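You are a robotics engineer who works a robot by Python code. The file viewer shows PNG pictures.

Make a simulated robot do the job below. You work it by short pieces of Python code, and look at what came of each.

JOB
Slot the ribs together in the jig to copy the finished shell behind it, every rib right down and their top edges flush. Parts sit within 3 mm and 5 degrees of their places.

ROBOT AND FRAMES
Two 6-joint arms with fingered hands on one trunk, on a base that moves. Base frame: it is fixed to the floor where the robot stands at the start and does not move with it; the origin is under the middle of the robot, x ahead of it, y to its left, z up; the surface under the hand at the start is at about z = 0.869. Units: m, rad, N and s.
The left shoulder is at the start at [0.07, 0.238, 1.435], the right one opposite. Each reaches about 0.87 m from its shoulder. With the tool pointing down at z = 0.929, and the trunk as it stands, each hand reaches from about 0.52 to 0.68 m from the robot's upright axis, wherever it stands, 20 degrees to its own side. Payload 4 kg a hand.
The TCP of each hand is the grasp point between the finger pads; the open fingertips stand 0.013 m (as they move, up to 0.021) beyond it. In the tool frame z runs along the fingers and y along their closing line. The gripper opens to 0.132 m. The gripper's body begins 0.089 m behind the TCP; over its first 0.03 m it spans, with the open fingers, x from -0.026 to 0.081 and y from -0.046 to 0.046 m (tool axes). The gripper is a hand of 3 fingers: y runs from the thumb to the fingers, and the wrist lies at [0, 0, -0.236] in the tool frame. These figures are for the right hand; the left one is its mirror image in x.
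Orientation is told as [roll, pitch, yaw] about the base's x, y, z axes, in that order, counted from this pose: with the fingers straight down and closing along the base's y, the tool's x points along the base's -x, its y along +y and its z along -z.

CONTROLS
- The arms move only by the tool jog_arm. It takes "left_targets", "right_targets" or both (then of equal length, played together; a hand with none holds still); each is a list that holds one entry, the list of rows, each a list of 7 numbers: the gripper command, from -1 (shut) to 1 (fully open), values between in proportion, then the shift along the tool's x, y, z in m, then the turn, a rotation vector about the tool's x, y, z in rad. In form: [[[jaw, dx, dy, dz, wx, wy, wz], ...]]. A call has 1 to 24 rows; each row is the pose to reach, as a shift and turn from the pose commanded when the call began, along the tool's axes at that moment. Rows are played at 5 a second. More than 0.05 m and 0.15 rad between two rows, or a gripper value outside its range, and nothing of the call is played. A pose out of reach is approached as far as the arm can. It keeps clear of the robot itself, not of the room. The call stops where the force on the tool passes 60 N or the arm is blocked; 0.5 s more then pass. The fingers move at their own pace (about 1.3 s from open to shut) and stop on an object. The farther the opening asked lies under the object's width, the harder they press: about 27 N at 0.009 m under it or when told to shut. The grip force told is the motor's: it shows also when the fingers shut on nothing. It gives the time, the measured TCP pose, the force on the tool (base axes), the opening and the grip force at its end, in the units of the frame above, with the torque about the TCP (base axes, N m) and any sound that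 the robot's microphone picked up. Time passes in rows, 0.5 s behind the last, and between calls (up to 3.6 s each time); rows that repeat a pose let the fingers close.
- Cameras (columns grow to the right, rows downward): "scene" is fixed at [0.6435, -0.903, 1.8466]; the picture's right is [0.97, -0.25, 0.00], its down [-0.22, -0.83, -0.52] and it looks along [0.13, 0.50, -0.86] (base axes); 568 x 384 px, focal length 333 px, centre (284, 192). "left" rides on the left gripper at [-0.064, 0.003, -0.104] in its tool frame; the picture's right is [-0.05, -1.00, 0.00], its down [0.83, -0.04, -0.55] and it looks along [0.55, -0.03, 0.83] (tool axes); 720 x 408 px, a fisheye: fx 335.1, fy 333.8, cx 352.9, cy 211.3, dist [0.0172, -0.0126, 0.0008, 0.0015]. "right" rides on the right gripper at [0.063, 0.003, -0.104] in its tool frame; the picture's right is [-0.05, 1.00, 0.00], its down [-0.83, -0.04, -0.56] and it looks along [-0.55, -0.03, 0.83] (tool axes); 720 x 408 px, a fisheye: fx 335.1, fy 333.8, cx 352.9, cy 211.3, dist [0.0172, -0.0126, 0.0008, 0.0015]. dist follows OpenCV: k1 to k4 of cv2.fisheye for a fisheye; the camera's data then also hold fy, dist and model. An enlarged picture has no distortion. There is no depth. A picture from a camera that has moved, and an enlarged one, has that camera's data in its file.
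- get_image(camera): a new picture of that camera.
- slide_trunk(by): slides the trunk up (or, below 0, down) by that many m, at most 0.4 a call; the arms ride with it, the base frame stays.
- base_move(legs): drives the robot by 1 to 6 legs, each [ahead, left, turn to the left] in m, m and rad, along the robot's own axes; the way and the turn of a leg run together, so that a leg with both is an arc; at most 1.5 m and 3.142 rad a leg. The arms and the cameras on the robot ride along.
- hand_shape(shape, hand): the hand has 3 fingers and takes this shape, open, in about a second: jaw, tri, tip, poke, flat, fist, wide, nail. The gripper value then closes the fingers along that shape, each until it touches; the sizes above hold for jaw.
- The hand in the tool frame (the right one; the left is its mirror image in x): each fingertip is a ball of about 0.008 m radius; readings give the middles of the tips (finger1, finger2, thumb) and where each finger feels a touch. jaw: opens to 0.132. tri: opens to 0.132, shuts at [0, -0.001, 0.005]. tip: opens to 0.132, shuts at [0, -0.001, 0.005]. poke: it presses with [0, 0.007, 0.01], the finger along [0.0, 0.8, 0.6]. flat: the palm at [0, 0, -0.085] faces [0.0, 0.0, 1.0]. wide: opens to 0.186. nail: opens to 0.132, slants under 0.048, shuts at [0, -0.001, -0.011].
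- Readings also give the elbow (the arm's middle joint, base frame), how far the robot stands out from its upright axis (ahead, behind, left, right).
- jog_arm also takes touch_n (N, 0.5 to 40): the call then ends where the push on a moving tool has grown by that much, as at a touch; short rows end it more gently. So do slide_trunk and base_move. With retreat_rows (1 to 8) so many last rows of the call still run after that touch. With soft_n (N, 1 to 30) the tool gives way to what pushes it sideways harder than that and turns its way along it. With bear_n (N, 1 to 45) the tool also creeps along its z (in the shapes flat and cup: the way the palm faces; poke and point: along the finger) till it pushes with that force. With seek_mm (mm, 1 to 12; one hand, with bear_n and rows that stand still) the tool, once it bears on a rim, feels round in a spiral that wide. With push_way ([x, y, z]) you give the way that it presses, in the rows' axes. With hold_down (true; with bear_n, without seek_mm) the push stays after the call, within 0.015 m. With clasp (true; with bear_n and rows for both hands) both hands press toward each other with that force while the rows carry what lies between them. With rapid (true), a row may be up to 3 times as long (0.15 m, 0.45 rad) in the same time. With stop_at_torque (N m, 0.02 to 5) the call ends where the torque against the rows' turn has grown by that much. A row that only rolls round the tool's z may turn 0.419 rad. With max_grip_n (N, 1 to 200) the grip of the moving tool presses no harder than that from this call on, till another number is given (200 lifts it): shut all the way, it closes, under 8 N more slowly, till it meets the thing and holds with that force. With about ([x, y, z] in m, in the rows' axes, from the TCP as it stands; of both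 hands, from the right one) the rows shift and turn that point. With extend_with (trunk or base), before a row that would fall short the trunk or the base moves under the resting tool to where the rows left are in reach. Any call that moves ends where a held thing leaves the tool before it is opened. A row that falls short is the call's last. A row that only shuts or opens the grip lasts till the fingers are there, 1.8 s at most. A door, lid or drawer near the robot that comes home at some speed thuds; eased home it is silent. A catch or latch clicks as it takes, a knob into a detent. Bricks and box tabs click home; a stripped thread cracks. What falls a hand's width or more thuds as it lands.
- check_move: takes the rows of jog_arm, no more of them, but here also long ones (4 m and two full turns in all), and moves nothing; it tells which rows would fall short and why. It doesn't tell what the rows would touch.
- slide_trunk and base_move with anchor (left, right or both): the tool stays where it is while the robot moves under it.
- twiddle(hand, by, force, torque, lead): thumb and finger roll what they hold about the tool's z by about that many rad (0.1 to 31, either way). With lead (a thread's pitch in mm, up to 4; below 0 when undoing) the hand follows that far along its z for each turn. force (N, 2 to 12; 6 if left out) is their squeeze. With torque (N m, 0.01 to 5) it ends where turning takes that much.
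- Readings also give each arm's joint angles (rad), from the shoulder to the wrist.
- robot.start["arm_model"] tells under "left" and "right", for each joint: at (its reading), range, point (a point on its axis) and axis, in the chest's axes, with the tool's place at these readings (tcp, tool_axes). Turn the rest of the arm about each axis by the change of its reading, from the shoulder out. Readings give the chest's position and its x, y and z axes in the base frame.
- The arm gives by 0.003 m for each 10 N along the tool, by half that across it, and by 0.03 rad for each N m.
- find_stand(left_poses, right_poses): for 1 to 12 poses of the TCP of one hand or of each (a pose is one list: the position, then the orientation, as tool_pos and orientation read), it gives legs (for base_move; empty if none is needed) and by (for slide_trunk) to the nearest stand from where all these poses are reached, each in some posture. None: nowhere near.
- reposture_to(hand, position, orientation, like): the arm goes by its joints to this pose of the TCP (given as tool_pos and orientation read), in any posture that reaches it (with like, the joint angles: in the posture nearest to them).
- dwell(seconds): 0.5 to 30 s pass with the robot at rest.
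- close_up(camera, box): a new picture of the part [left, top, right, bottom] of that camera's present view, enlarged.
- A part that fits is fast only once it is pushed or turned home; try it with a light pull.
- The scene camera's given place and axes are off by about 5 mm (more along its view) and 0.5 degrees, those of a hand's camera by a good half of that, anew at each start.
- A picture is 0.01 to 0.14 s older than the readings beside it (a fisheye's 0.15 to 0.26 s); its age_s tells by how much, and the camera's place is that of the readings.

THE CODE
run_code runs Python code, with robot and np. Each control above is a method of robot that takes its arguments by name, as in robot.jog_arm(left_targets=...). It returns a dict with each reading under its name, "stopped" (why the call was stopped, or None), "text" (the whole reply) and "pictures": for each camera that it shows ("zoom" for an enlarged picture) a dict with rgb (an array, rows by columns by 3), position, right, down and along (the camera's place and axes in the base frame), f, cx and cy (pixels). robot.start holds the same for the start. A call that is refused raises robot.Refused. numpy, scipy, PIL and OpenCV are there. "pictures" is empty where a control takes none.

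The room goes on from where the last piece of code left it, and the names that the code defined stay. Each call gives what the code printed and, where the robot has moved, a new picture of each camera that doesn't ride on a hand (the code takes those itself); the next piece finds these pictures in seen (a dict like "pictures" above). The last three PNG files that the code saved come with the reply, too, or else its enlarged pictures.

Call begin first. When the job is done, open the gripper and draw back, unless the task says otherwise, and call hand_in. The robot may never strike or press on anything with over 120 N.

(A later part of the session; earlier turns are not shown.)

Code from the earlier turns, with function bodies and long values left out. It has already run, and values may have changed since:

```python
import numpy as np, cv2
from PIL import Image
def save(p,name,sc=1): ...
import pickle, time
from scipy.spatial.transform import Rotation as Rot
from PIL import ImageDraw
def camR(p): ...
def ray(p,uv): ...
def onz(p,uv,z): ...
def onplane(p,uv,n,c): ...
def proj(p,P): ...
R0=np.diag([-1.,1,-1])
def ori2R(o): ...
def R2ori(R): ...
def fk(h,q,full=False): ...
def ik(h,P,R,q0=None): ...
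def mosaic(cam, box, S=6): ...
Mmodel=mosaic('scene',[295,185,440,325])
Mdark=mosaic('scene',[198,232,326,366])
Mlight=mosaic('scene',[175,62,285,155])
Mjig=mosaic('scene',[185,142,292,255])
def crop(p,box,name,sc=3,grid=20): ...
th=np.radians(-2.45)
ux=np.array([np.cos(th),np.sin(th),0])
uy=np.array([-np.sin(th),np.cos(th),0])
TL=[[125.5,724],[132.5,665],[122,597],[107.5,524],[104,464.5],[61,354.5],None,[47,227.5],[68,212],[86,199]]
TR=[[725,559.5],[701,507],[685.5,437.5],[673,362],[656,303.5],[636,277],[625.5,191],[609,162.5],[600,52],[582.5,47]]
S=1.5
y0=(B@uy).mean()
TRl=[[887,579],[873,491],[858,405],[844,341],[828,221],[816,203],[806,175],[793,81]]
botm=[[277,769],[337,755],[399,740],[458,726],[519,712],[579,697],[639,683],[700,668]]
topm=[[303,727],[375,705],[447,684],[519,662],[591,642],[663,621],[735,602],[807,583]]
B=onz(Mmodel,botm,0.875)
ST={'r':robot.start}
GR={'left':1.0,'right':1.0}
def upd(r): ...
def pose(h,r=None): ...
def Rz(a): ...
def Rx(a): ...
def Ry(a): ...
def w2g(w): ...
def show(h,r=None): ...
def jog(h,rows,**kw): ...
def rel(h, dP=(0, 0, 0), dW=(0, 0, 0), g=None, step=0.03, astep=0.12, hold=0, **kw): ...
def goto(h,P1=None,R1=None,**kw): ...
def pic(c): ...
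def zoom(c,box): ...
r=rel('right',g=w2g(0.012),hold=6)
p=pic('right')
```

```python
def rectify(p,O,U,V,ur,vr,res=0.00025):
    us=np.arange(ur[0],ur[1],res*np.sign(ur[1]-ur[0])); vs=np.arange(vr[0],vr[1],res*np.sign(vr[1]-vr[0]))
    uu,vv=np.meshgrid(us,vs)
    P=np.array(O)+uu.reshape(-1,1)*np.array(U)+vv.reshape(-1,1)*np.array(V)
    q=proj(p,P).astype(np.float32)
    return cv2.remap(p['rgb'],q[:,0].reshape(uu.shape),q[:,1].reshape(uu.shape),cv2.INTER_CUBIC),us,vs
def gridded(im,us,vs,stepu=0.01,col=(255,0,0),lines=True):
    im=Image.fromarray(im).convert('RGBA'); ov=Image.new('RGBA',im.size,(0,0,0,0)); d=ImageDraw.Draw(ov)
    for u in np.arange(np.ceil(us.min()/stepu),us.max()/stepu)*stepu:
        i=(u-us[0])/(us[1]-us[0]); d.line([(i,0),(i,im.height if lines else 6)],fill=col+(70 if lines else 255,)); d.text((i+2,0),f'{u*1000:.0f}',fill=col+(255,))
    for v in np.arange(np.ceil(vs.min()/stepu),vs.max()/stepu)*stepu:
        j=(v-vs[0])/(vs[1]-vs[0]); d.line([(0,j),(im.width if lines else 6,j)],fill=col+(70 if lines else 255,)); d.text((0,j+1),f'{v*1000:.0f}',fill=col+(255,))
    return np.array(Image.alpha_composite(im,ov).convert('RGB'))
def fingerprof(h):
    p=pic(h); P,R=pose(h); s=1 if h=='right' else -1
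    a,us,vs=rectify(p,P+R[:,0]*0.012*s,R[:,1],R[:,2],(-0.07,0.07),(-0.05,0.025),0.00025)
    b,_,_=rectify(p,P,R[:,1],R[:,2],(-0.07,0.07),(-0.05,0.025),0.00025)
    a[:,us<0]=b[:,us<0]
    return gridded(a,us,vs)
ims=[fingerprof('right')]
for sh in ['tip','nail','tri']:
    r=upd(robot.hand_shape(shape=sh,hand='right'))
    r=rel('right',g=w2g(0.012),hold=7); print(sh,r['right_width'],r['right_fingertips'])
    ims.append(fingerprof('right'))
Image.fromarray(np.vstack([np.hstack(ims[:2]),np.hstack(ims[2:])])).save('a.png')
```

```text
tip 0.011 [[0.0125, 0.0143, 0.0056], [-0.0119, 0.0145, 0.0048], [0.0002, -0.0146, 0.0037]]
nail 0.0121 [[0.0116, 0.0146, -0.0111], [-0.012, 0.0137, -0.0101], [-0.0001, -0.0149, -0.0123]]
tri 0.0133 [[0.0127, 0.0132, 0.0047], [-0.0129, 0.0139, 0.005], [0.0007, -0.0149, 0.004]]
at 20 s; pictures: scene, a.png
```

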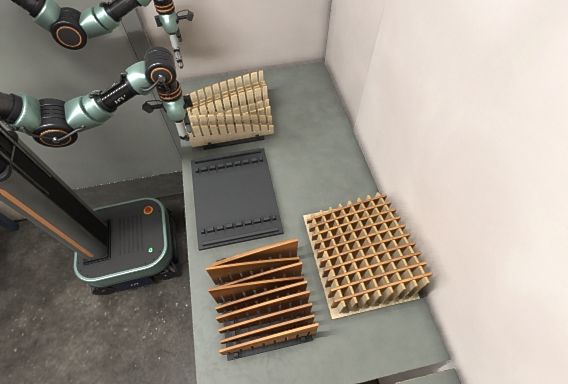

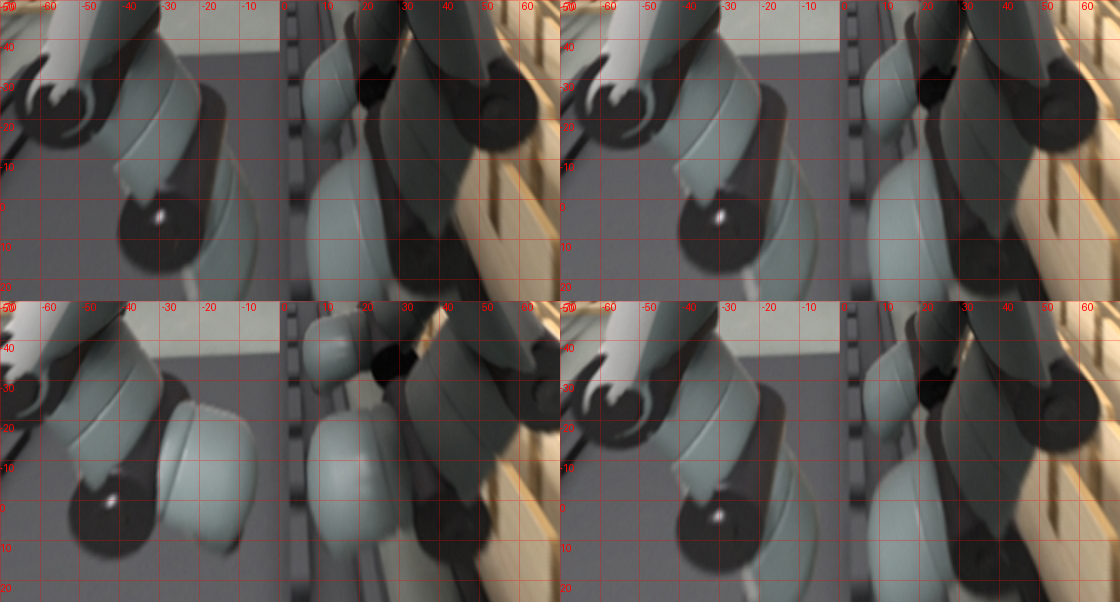

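```python
r=upd(robot.hand_shape(shape='jaw',hand='right')); GR['right']=1
r=goto('right',[0.60,-0.26,1.09],g=w2g(0.012)); show('right')
P,R=pose('right')
Rt=Rx(np.radians(-35))@Rz(np.radians(90))@R0
print(Rt)
rows=[[w2g(0.012),0,0,0,*(R.T@Rot.from_matrix(Rt@R.T).as_rotvec())]]
print(robot.check_move(right_targets=[[[float(x) for x in rows[0]]]])['text'])
```

```text
right pos [ 0.5995 -0.2596  1.0923] ori [0.002 0.002 0.   ] F [-0.7 -0.7 -0.3] T [0.   0.02 0.04] w 0.0557 gf 0.2 stop None t 22.4
[[-0.     -1.      0.    ]
 [-0.8192  0.     -0.5736]
 [ 0.5736 -0.     -0.8192]]
right hand would fall short: row 1 (row 1: joint 6 at its end (1 is at the shoulder); short by 0.001 m and 0.14 rad; another posture of the arm reaches the last pose; with extend_with the robot looks for a place from which the rows are in reach)
right fingertips at the last pose, as now bent (base frame): [[0.579, -0.272, 1.093], [0.579, -0.253, 1.079], [0.633, -0.262, 1.086]]
at 23 s; pictures: scene
```

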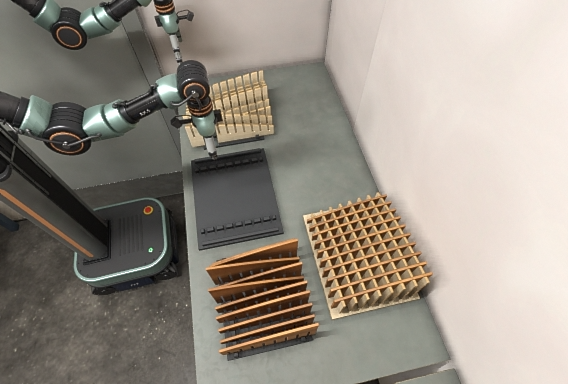

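```python
r=goto('right',[0.60,-0.26,1.09],Rz(np.radians(-90))@R0,g=w2g(0.006),hold=2); show('right')
Rt=Rx(np.radians(-35))@Rz(np.radians(-90))@R0
r=goto('right',[0.60,-0.32,1.09],Rt,hold=2); show('right'); print(r['right_fingertips'])
P,R=pose('right'); ps=robot.start['pictures']['scene']
c=proj(ps,P-0.04*R[:,2])[0]
z=zoom('scene',[c[0]-47,c[1]-32,c[0]+47,c[1]+32])
a,us,vs=rectify(z,P,R[:,1],R[:,2],(-0.07,0.07),(-0.10,0.025),0.00015)
Image.fromarray(gridded(a,us,vs)).save('a.png')
print(R.T@(ps['position']-P))
```

```text
right pos [ 0.5994 -0.2605  1.0882] ori [ 0.004 -0.005 -1.571] F [-0.7 -0.2  0.1] T [ 0.03  0.02 -0.01] w 0.0047 gf 0.0 stop None t 26.4
right pos [ 0.6009 -0.3183  1.0901] ori [-0.006 -0.606 -1.563] F [-1.2 -0.1 -0.2] T [-0.03  0.01 -0.02] w 0.0047 gf 0.0 stop None t 28.1
[[0.0127, 0.0114, 0.0047], [-0.0122, 0.0106, 0.005], [-0.0002, -0.0119, 0.0043]]
[-0.9117  0.0363 -0.2888]
at 28 s; pictures: scene, a.png
```

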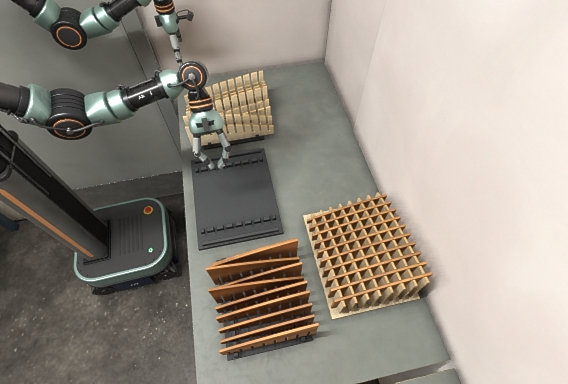

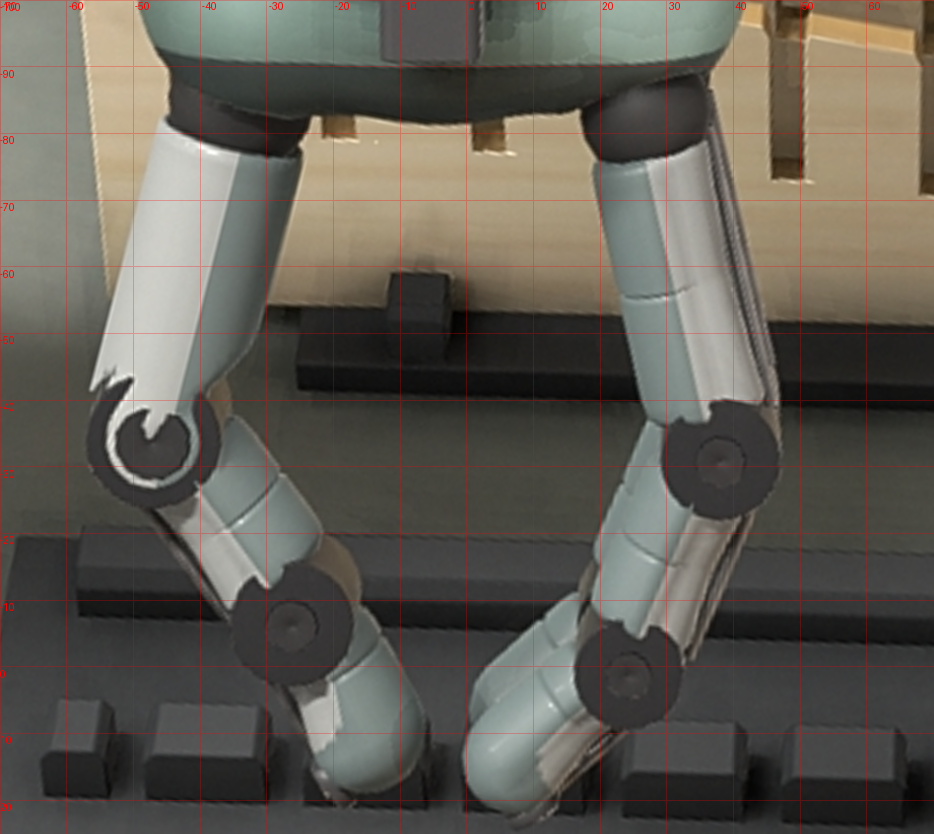

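```python
print('floor seen',onz(ps,[[0,383],[0,250],[190,383],[175,270],[170,200],[95,295]],0.0))
print('base top',onz(ps,[[172,250],[160,198],[165,275]],0.25))
r=goto('right',[0.60,-0.26,1.09],Rz(np.radians(-90))@R0); show('right')
r=goto('right',[0.60,-0.26,1.09],R0,g=1,hold=5); show('right')
p=pic('right'); save(p,'a.png',1.5)
q=proj(p,[[0.56,-0.177,0.88],[0.55,-0.43,0.88]]); print(q)
for i in range(2):
    z=zoom('right',[q[i,0]-60,q[i,1]-34,q[i,0]+60,q[i,1]+34]); save(z,f'z{i}.png',1.3)
    print({k:v for k,v in z.items() if k!='rgb'},z['rgb'].shape)
```

```text
floor seen [[-0.6691 -0.5177  0.    ]
 [-0.787   0.2127  0.    ]
 [ 0.216  -0.749   0.    ]
 [ 0.1956 -0.1682  0.    ]
 [ 0.2054  0.3025  0.    ]
 [-0.2396 -0.1989  0.    ]]
base top [[ 0.2508 -0.1589  0.25  ]
 [ 0.2121  0.1662  0.25  ]
 [ 0.2069 -0.2805  0.25  ]]
right pos [ 0.5998 -0.2611  1.0888] ori [ 0.003 -0.001 -1.575] F [-0.6 -0.6  0.9] T [ 0.01  0.03 -0.01] w 0.0047 gf 0.0 stop None t 29.8
right pos [ 0.6005 -0.2612  1.0898] ori [ 0.002 -0.002  0.001] F [-0.5 -0.4 -0.1] T [-0.03  0.   -0.01] w 0.1306 gf 0.0 stop None t 33.6
[[439.3392  37.3861]
 [174.7662  52.5356]]
{'position': array([ 0.5373, -0.255 ,  1.1938]), 'right': array([0.0518, 0.9986, 0.0013]), 'down': array([ 0.8303, -0.0438,  0.5556]), 'along': array([ 0.5549, -0.0278, -0.8315]), 'f': 1572.2, 'cx': -131.4, 'cy': 1316.6, 'age_s': 0.199} (720, 720, 3)
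{'position': array([ 0.5373, -0.255 ,  1.1938]), 'right': array([0.0518, 0.9986, 0.0013]), 'down': array([ 0.8303, -0.0438,  0.5556]), 'along': array([ 0.5549, -0.0278, -0.8315]), 'f': 1177.2, 'cx': 1173.8, 'cy': 1077.5, 'age_s': 0.199} (720, 720, 3)
at 34 s; pictures: scene, a.png, z0.png, z1.png
```

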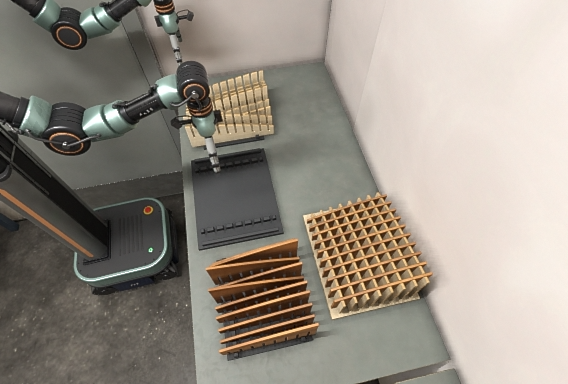

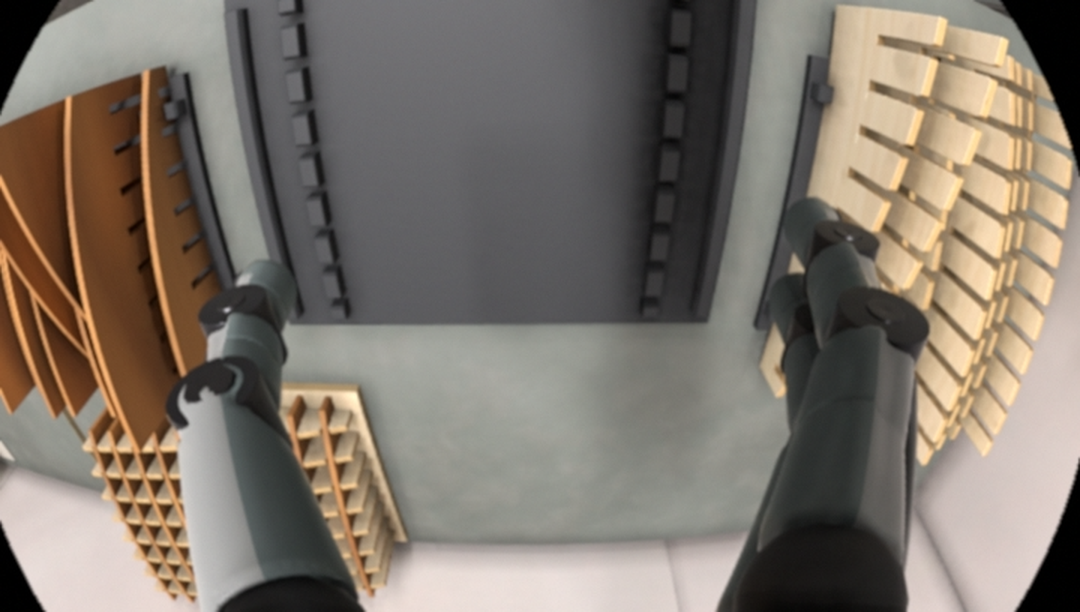

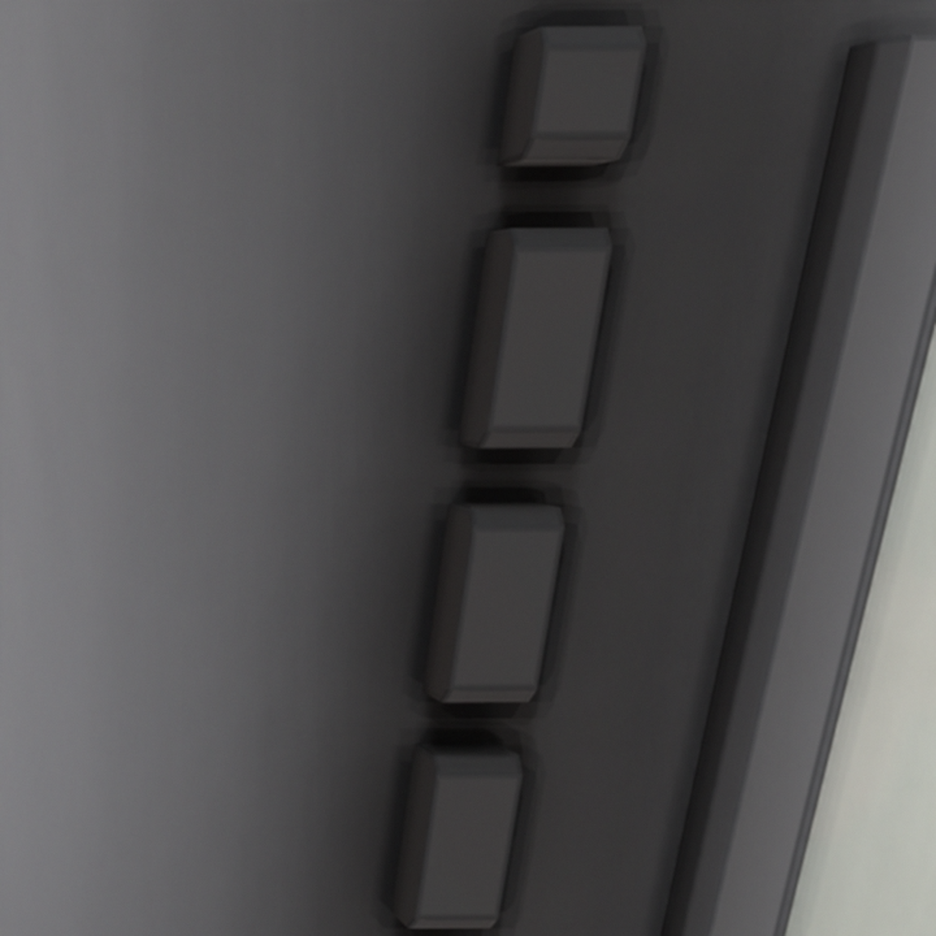

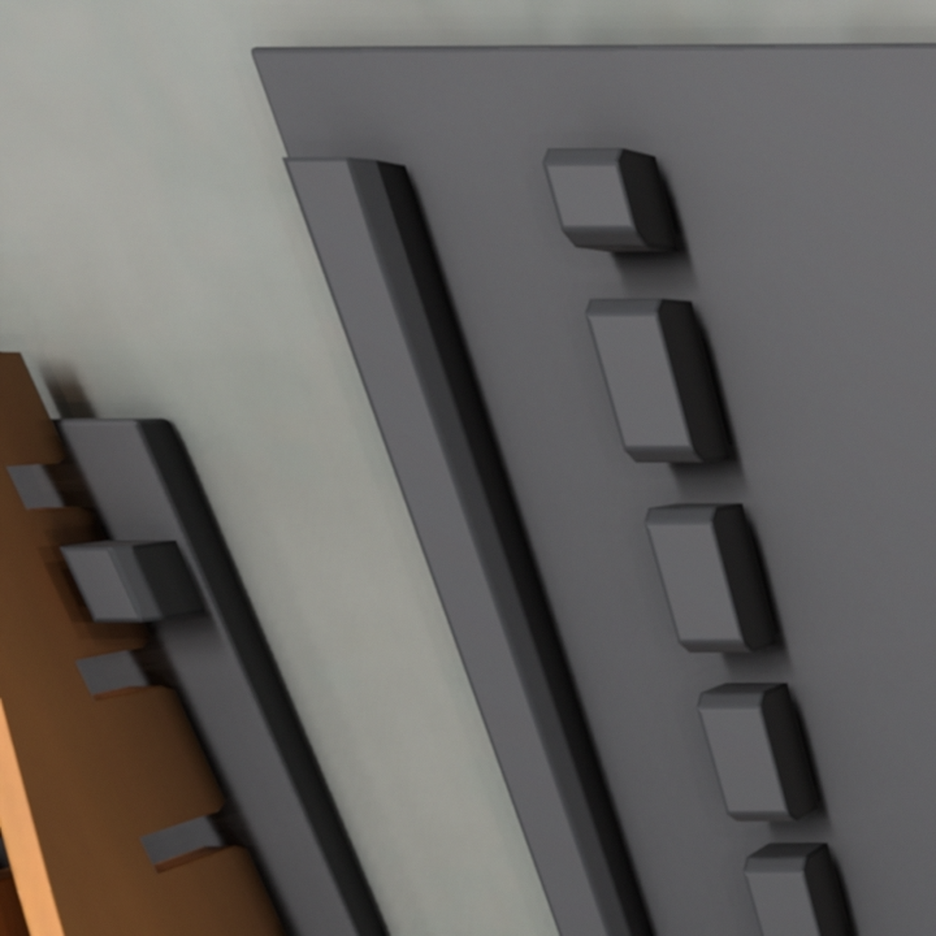

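```python
def view(c,pts=None,size=150,wait=True):
    if wait: upd(robot.dwell(seconds=0.5))
    p=pic(c); V=dict(cam=c,base=p,tiles=[],r={k:v for k,v in ST['r'].items() if k not in('pictures',)})
    H,W=p['rgb'].shape[:2]
    if c=='scene': bw,bh=568/6,384/6
    else: bw=bh=size
    q=proj(p,pts); q=q[(q[:,0]>0)&(q[:,0]<W)&(q[:,1]>0)&(q[:,1]<H)]
    m=0.42
    while len(q):
        # greedy cover
        i=np.argmin(q[:,0]+0.01*q[:,1]); x0=q[i,0]+m*bw*0.98
        near=q[np.abs(q[:,0]-x0)<=m*bw]; near=near[np.abs(near[:,1]-q[i,1])<2*m*bh*0.98]
        y0=max(near[:,1].min(),q[i,1]-2*m*bh*0.98)+m*bh*0.98
        cx=np.clip(x0,bw/2,W-bw/2); cy=np.clip(y0,bh/2,H-bh/2)
        V['tiles'].append(zoom(c,[cx-bw/2,cy-bh/2,cx+bw/2,cy+bh/2]))
        q=q[~((np.abs(q[:,0]-x0)<=m*bw)&(np.abs(q[:,1]-y0)<=m*bh))]
    return V
def frame(x,y,yaw,z=0.0):
    return np.array([x,y,z]),Rz(yaw)
JO,JR=frame(0.6245,-0.2995,np.radians(-2.45),0.875)
jpts=np.array([[u,v,0] for u in np.linspace(-.135,.135,8) for v in [-.175,-.15,-.12,.12,.15,.175]]+[[u,v,0] for u in [-.135,.135] for v in np.linspace(-.1,.1,5)])@JR.T+JO
VJ=[]
t0=time.time()
for P_,yaw,tilt in [([0.54,-0.30,1.05],0,0),([0.56,-0.22,1.06],0,-10),([0.60,-0.20,1.07],-45,0),([0.62,-0.18,1.08],-90,0),([0.60,-0.32,1.04],-90,0),([0.65,-0.25,1.10],-135,0),([0.66,-0.30,1.10],-180,0),([0.62,-0.37,1.07],-225,0)]:
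    r=goto('right',P_,Ry(np.radians(tilt))@Rz(np.radians(yaw))@R0,g=1); show('right')
    V=view('right',jpts); VJ.append(V); print(len(V['tiles']),time.time()-t0)
Image.fromarray(np.vstack([np.hstack([VJ[i+j]['base']['rgb'] for j in range(2)]) for i in range(0,8,2)])).save('a.png')
```

```text
right pos [ 0.5405 -0.298   1.0508] ori [ 0.002 -0.002  0.001] F [ 0.5  1.  -0.6] T [ 0.02 -0.01 -0.05] w 0.1306 gf 0.2 stop None t 34.8
7 7.48530912399292
right pos [ 0.5591 -0.2195  1.0606] ori [-0.007 -0.169  0.002] F [ 0.2  1.  -0.7] T [ 0.   -0.02 -0.03] w 0.1306 gf 0.1 stop None t 36.5
5 13.008779525756836
right pos [ 0.6008 -0.2026  1.0676] ori [ 0.001  0.004 -0.791] F [0.6 0.4 0.6] T [ 0.    0.   -0.01] w 0.1306 gf 0.1 stop None t 38.8
6 19.836135387420654
right pos [ 0.6199 -0.1788  1.0815] ori [ 0.001 -0.004 -1.577] F [-0.4 -0.5  0.3] T [-0.03  0.04  0.  ] w 0.1306 gf 0.1 stop None t 41.0
6 26.30331778526306
right pos [ 0.6012 -0.3213  1.0393] ori [-0.001  0.001 -1.568] F [-0.2  0.2  1.1] T [ 0.02 -0.03  0.  ] w 0.1306 gf 0.1 stop None t 43.1
4 31.36113405227661
right pos [ 0.6496 -0.2493  1.1001] ori [ 0.004  0.004 -2.359] F [-0.2  0.3  0.1] T [ 0.02 -0.01  0.01] w 0.1306 gf 0.1 stop None t 45.6
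8 39.67363262176514
right pos [ 0.6601 -0.2973  1.0995] ori [ 0.002 -0.003 -3.138] F [-0.1 -1.  -0.1] T [-0.03  0.   -0.04] w 0.1306 gf 0.0 stop None t 48.5
5 46.94698619842529
right pos [ 0.6176 -0.3724  1.0703] ori [-0.002  0.002  2.353] F [0.1 0.  0. ] T [0.02 0.   0.  ] w 0.1306 gf 0.0 stop None t 50.9
6 54.03544640541077
at 51 s; pictures: scene, a.png
```

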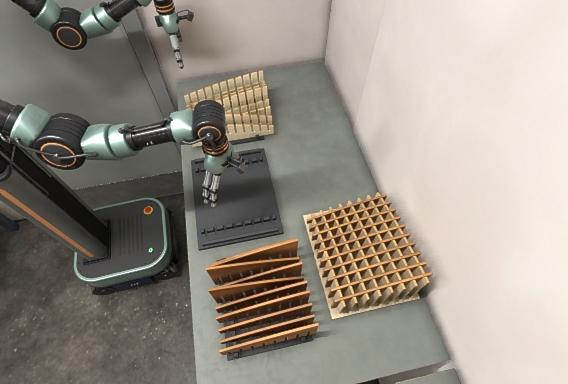

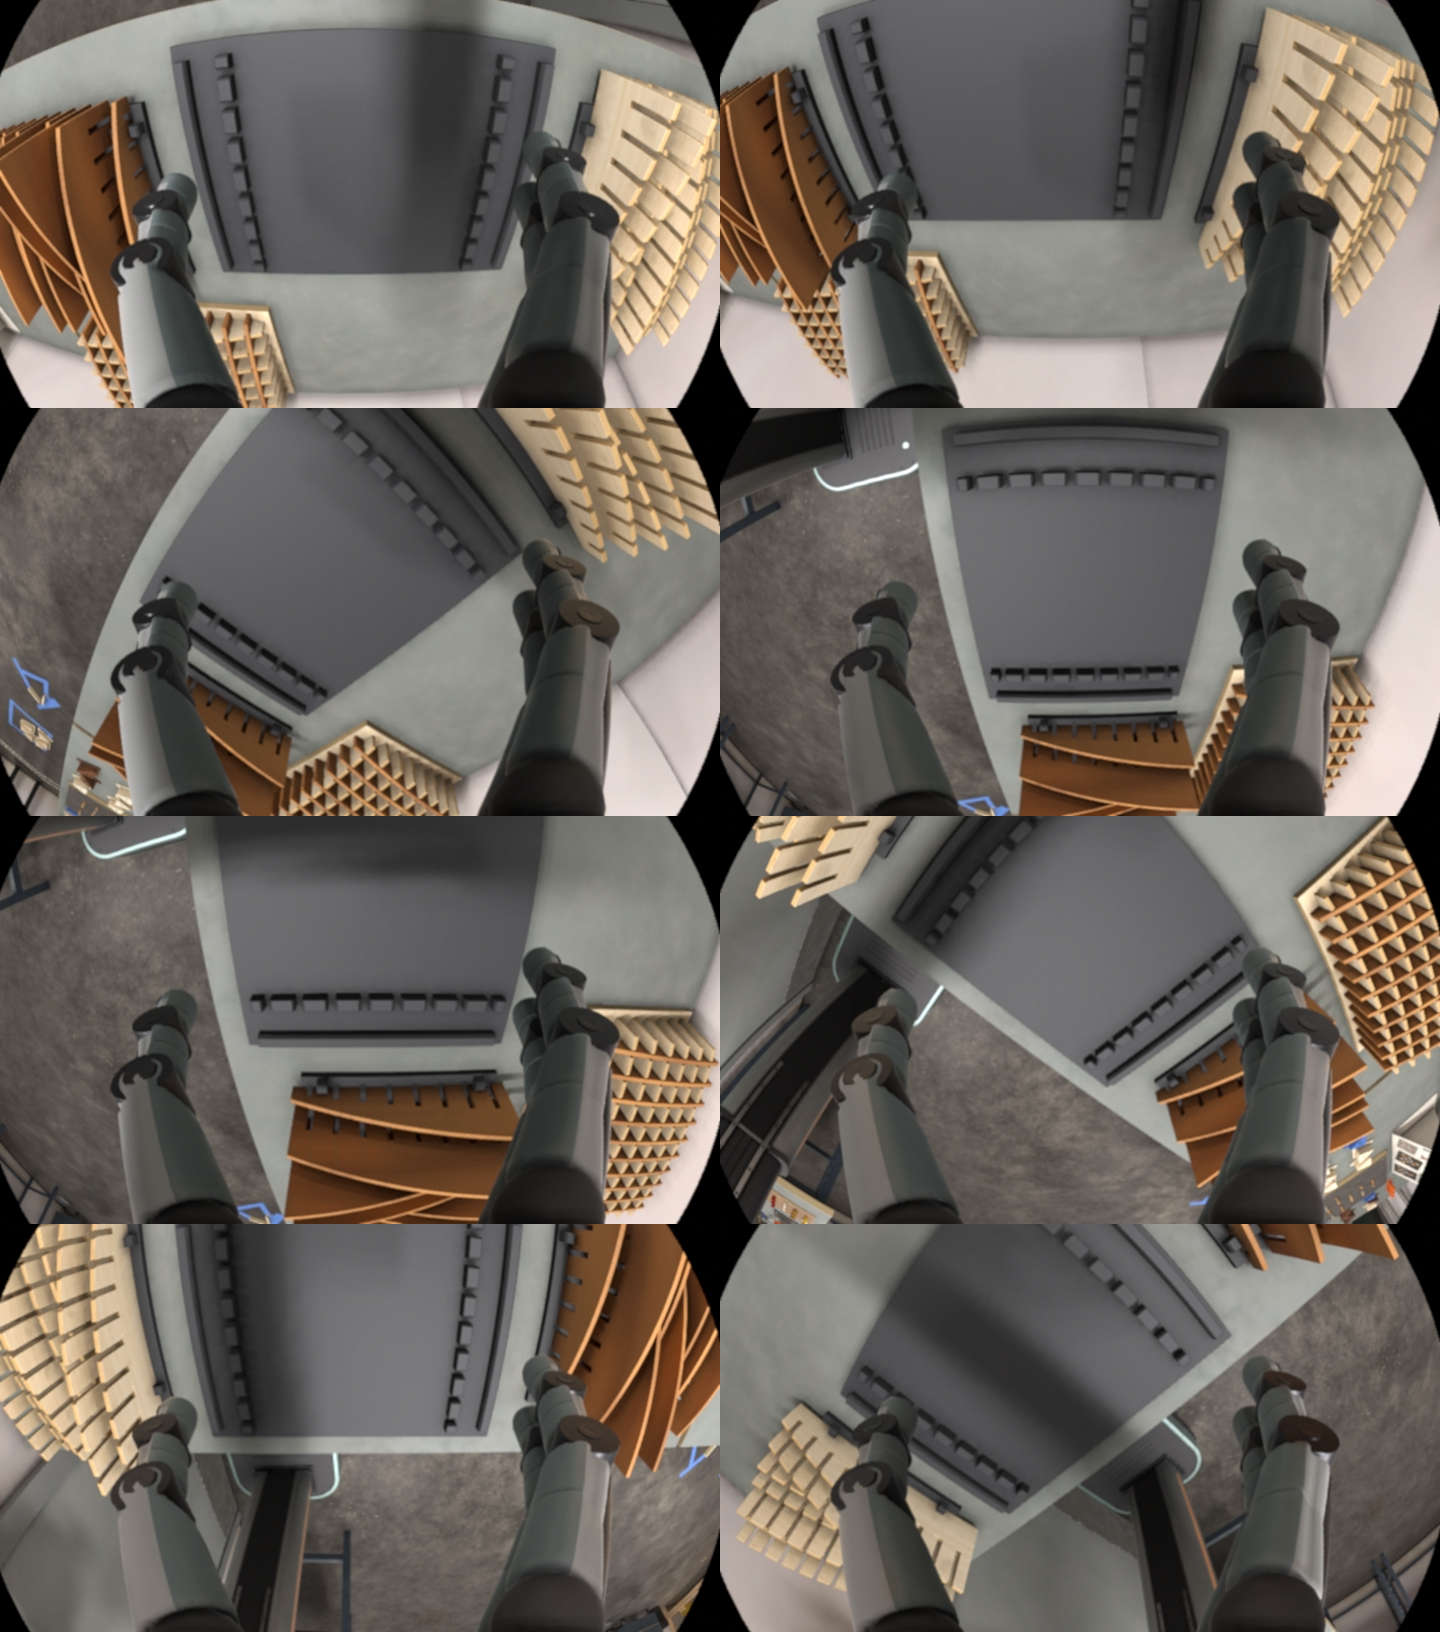

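```python
def vcam(V):
    return V.get('C',np.array(V['base']['position'],float)),V.get('R',camR(V['base']))
def vsample(V,P,gray=False):
    C,R=vcam(V); q=(P-C)@R
    out=np.zeros((len(P),3),np.float32); best=np.full(len(P),0.0)
    zz=np.maximum(q[:,2],1e-6); x=q[:,0]/zz; y=q[:,1]/zz
    def rm(img,u,v):
        n=len(u); m=int(np.ceil(n/1000))*1000
        U=np.zeros(m,np.float32);W=np.zeros(m,np.float32);U[:n]=u;W[:n]=v
        return cv2.remap(img,U.reshape(-1,1000),W.reshape(-1,1000),cv2.INTER_LINEAR).reshape(-1,3)[:n]
    for t in V['tiles']:
        u=t['cx']+t['f']*x-0.5; v=t['cy']+t['f']*y-0.5; H,W=t['rgb'].shape[:2]
        mg=np.minimum(np.minimum(u,W-1-u),np.minimum(v,H-1-v)); mg[q[:,2]<=0]=-1
        k=mg>best
        if k.any():
            out[k]=rm(t['rgb'].astype(np.float32),u[k],v[k]); best[k]=mg[k]
    return out,best>0
def vrect(V,O,U,W,ur,vr,res=0.0002,gain=1):
    us=np.arange(ur[0],ur[1],res*np.sign(ur[1]-ur[0])); vs=np.arange(vr[0],vr[1],res*np.sign(vr[1]-vr[0]))
    uu,vv=np.meshgrid(us,vs)
    P=np.array(O)+uu.reshape(-1,1)*np.array(U)+vv.reshape(-1,1)*np.array(W)
    o,ok=vsample(V,P)
    return np.clip(o*gain,0,255).astype(np.uint8).reshape(uu.shape+(3,)),us,vs
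VS0=dict(cam='scene',base=ps,tiles=[Mjig,Mmodel,Mdark,Mlight])
ims=[]
for V,vr in [(VJ[3],(0.19,0.10)),(VJ[4],(-0.10,-0.19)),(VS0,(-0.10,-0.19))]:
    a,us,vs=vrect(V,JO+[0,0,0.012],JR[:,0],JR[:,1],(-0.15,0.15),vr,0.0002,1.7); ims.append(gridded(a,us,vs,lines=False))
Image.fromarray(np.vstack(ims)).save('a.png')
ims=[]
for V,v in [(VS0,-0.125),(VJ[4],-0.115)]:
    a,us,vs=vrect(V,JO+JR[:,1]*v,JR[:,0],JR[:,2],(-0.07,0.07),(0.03,-0.02),0.0001,2.2); ims.append(gridded(a,us,vs,lines=False))
Image.fromarray(np.vstack(ims)).save('b.png')
```

```text
at 51 s; pictures: a.png, b.png
```

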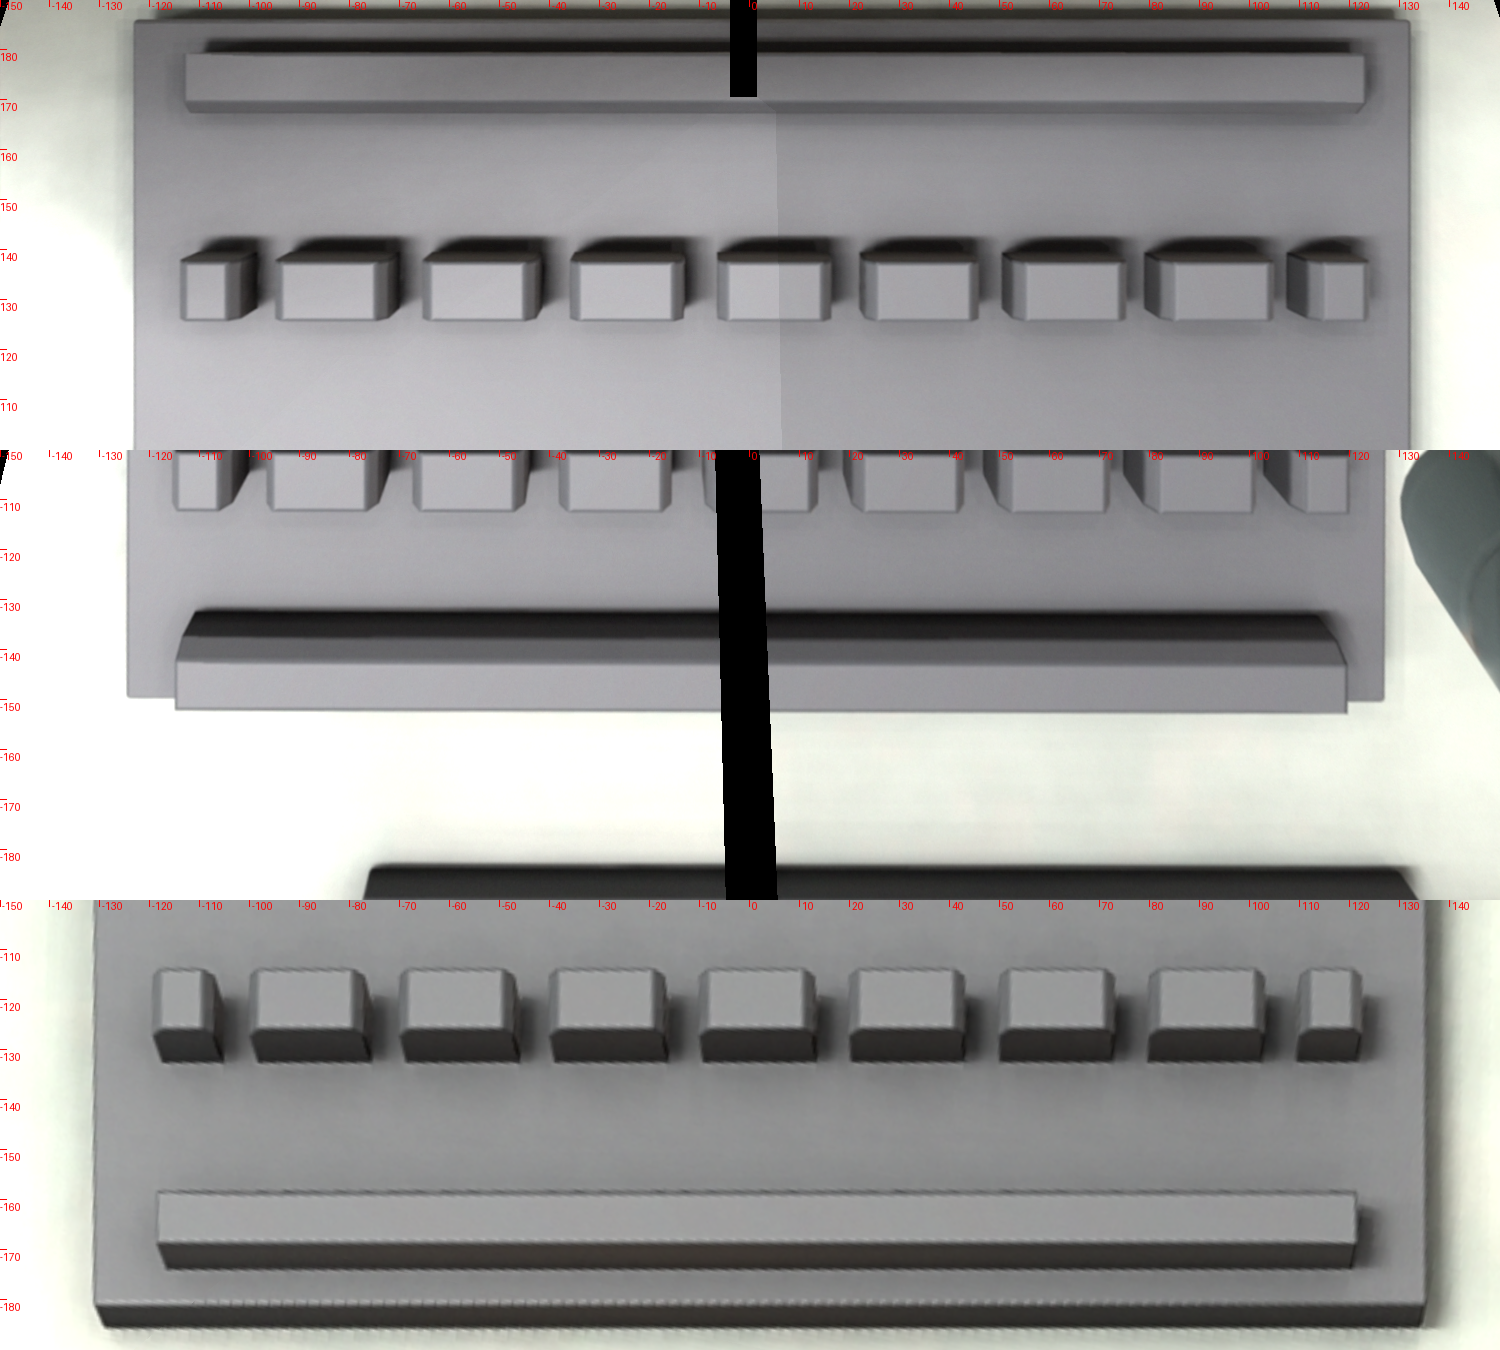

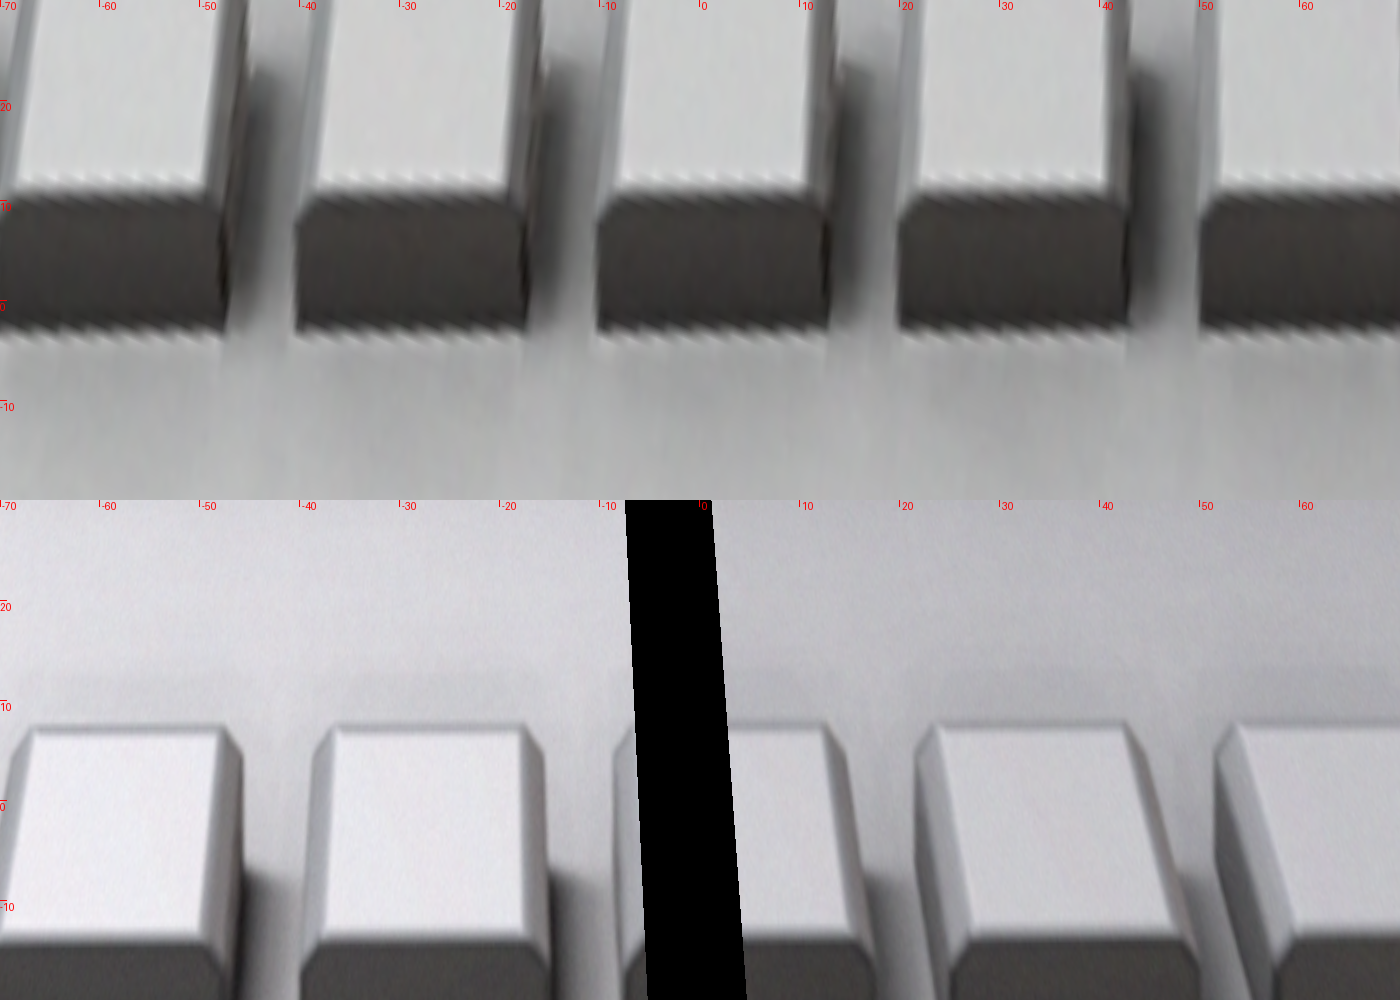

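```python
from scipy.ndimage import gaussian_filter1d
def covered(V,P,mg=12):
    C,R=np.array(V['base']['position'],float),camR(V['base']); q=(P-C)@R
    ok=np.zeros(len(P),bool); zz=np.maximum(q[:,2],1e-6)
    for t in V['tiles']:
        u=t['cx']+t['f']*q[:,0]/zz; v=t['cy']+t['f']*q[:,1]/zz; H,W=t['rgb'].shape[:2]
        ok|=(u>mg)&(u<W-mg)&(v>mg)&(v<H-mg)&(q[:,2]>0)
    return ok
def tool_of_view(V):
    return pose(V['cam'],V['r'])
def fingermask(V,P,margin=0.006):
    # True where the line of sight to P passes a finger of the camera's own hand
    if V['cam']=='scene': return np.zeros(len(P),bool)
    h=V['cam']; T,R=tool_of_view(V); tips=np.array(V['r'][h+'_fingertips'])
    C=R.T@(np.array(V['base']['position'])-T); Q=(P-T)@R
    d=Q-C; L=np.linalg.norm(d,axis=1); d=d/L[:,None]
    out=np.zeros(len(P),bool)
    for k,tp in enumerate(tips):
        s=np.sign(tp[1]); a=np.clip((abs(tp[1])-0.011)/0.063,0,1)
        dj=np.array([tp[0],s*((0.0275 if k<2 else 0.0225)*(1-a)+0.071*a),(-0.010 if k<2 else -0.016)*(1-a)-0.018*a])
        mj=np.array([tp[0],s*(0.042*(1-a)+0.062*a),-0.043])
        bj=np.array([tp[0],s*0.031,-0.09])
        for A,B,rad in [(tp,dj,0.009),(dj,mj,0.010),(mj,bj,0.012)]:
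            for f in np.linspace(0,1,8):
                X=A+(B-A)*f-C; t=d@X
                out|=(np.linalg.norm(X-d*t[:,None],axis=1)<rad+margin)&(t<L+0.004)
    return out
def measure(V,P,D,N,pol,rng,span=0.003,res=0.0001,minc=3.0,chan=None,sig=None):
    # P edge points, D edge directions, N in-surface outward normals, pol expected sign of the step along N (0 any)
    C,R=vcam(V); w=P-C; dist=np.linalg.norm(w,axis=1); w=w/dist[:,None]
    n=np.cross(D,w); n/=np.linalg.norm(n,axis=1)[:,None]; n*=np.where((n*N).sum(1)>=0,1,-1)[:,None]
    ss=np.arange(-rng-5*res,rng+5.01*res,res); aa=np.linspace(-span/2,span/2,5)
    X=P[:,None,None,:]+ss[None,:,None,None]*n[:,None,None,:]+aa[None,None,:,None]*D[:,None,None,:]
    o,ok=vsample(V,X.reshape(-1,3)); ok=ok.reshape(len(P),-1).all(1)
    o=o.reshape(len(P),len(ss),5,3).mean(2)
    chan=np.array([1/3,1/3,1/3]) if chan is None else np.array(chan)
    I=o@chan
    sg=(sig or max(0.00015,np.median(dist)/V['tiles'][0]['f']*0.9))/res
    g=gaussian_filter1d(I,sg,axis=1,order=1,mode='nearest')*sg*2.5
    pol=np.broadcast_to(pol,(len(P),))
    sc=np.where(pol[:,None]==0,np.abs(g),g*pol[:,None])
    pk=(sc[:,1:-1]>=sc[:,:-2])&(sc[:,1:-1]>sc[:,2:])&(sc[:,1:-1]>minc)&(np.abs(ss[1:-1])<=rng)
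    w_=np.where(pk,np.sqrt(np.maximum(sc[:,1:-1],0))*np.exp(-0.5*(ss[1:-1]/(0.6*rng))**2),0)
    j=w_.argmax(1)+1; ok&=w_.max(1)>0; ii=np.arange(len(P))
    a,b,c=sc[ii,j-1],sc[ii,j],sc[ii,j+1]; den=a-2*b+c; off=ss[j]+res*np.where(den<0,0.5*(a-c)/np.where(den<0,den,-1),0)
    Q=P+off[:,None]*n; rc=(Q-C)@R; rc/=np.linalg.norm(rc,axis=1)[:,None]
    return ok,rc,off,b
def eres(C,R,rc,P,D):
    w=rc@R.T; n=np.cross(D,w); n/=np.linalg.norm(n,axis=1)[:,None]
    return ((P-C)*n).sum(1)
def jig_edges(d):
    pu,pv,bh,bv0,bv1,bw,rv0,rv1,ru,rh,pitch=d
    E=[]
    def add(p,dr,n,pol): E.append([*p,*dr,*n,pol])
    for s in (-1,1):
        for u in np.linspace(-.12,.12,13):
            add((u,s*pv,0),(1,0,0),(0,s,0),0)
            add((u*.95,s*rv0,rh),(1,0,0),(0,-s,0),0); add((u*.95,s*rv1,rh),(1,0,0),(0,s,0),0)
        for v in np.linspace(-.16,.16,17): add((s*pu,v,0),(0,1,0),(s,0,0),0)
        for t in (-1,1): add((t*ru,s*(rv0+rv1)/2,rh),(0,1,0),(t,0,0),0)
        for k in range(-3,4):
            add((k*pitch,s*bv0,bh),(1,0,0),(0,-s,0),-1); add((k*pitch,s*bv1,bh),(1,0,0),(0,s,0),-1)
            for t in (-1,1): add((k*pitch+t*bw,s*(bv0+bv1)/2,bh),(0,1,0),(t,0,0),-1)
    E=np.array(E,float); return E[:,:3],E[:,3:6],E[:,6:9],E[:,9]
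JD=np.array([0.133,0.178,0.012,0.114,0.126,0.0094,0.159,0.168,0.12,0.012,0.03])
def drawpts(V,P,name,col=(255,0,0),sc=2):
    p=dict(V['base']); C,R=vcam(V); p.update(position=C,right=R[:,0],down=R[:,1],along=R[:,2])
    im=Image.fromarray(p['rgb']).resize((p['rgb'].shape[1]*sc,p['rgb'].shape[0]*sc),Image.BICUBIC); d=ImageDraw.Draw(im)
    for u,v in proj(p,P)*sc: d.ellipse([u-1,v-1,u+1,v+1],fill=col)
    if name: im.save(name)
    return np.array(im)
# manual-free coarse step: correlate rectified top views with the scene's
def top(V,z,res=0.0005):
    a,us,vs=vrect(V,[JO[0],JO[1],z],JR[:,0],JR[:,1],(-0.17,0.17),(0.22,-0.22),res,1.5); return gridded(a,us,vs,0.02,lines=False)
Image.fromarray(np.hstack([top(VJ[0],0.877),top(VJ[3],0.877),top(VJ[6],0.877)])).save('a.png')
```

```text
at 51 s; pictures: none, as the robot has not moved
```

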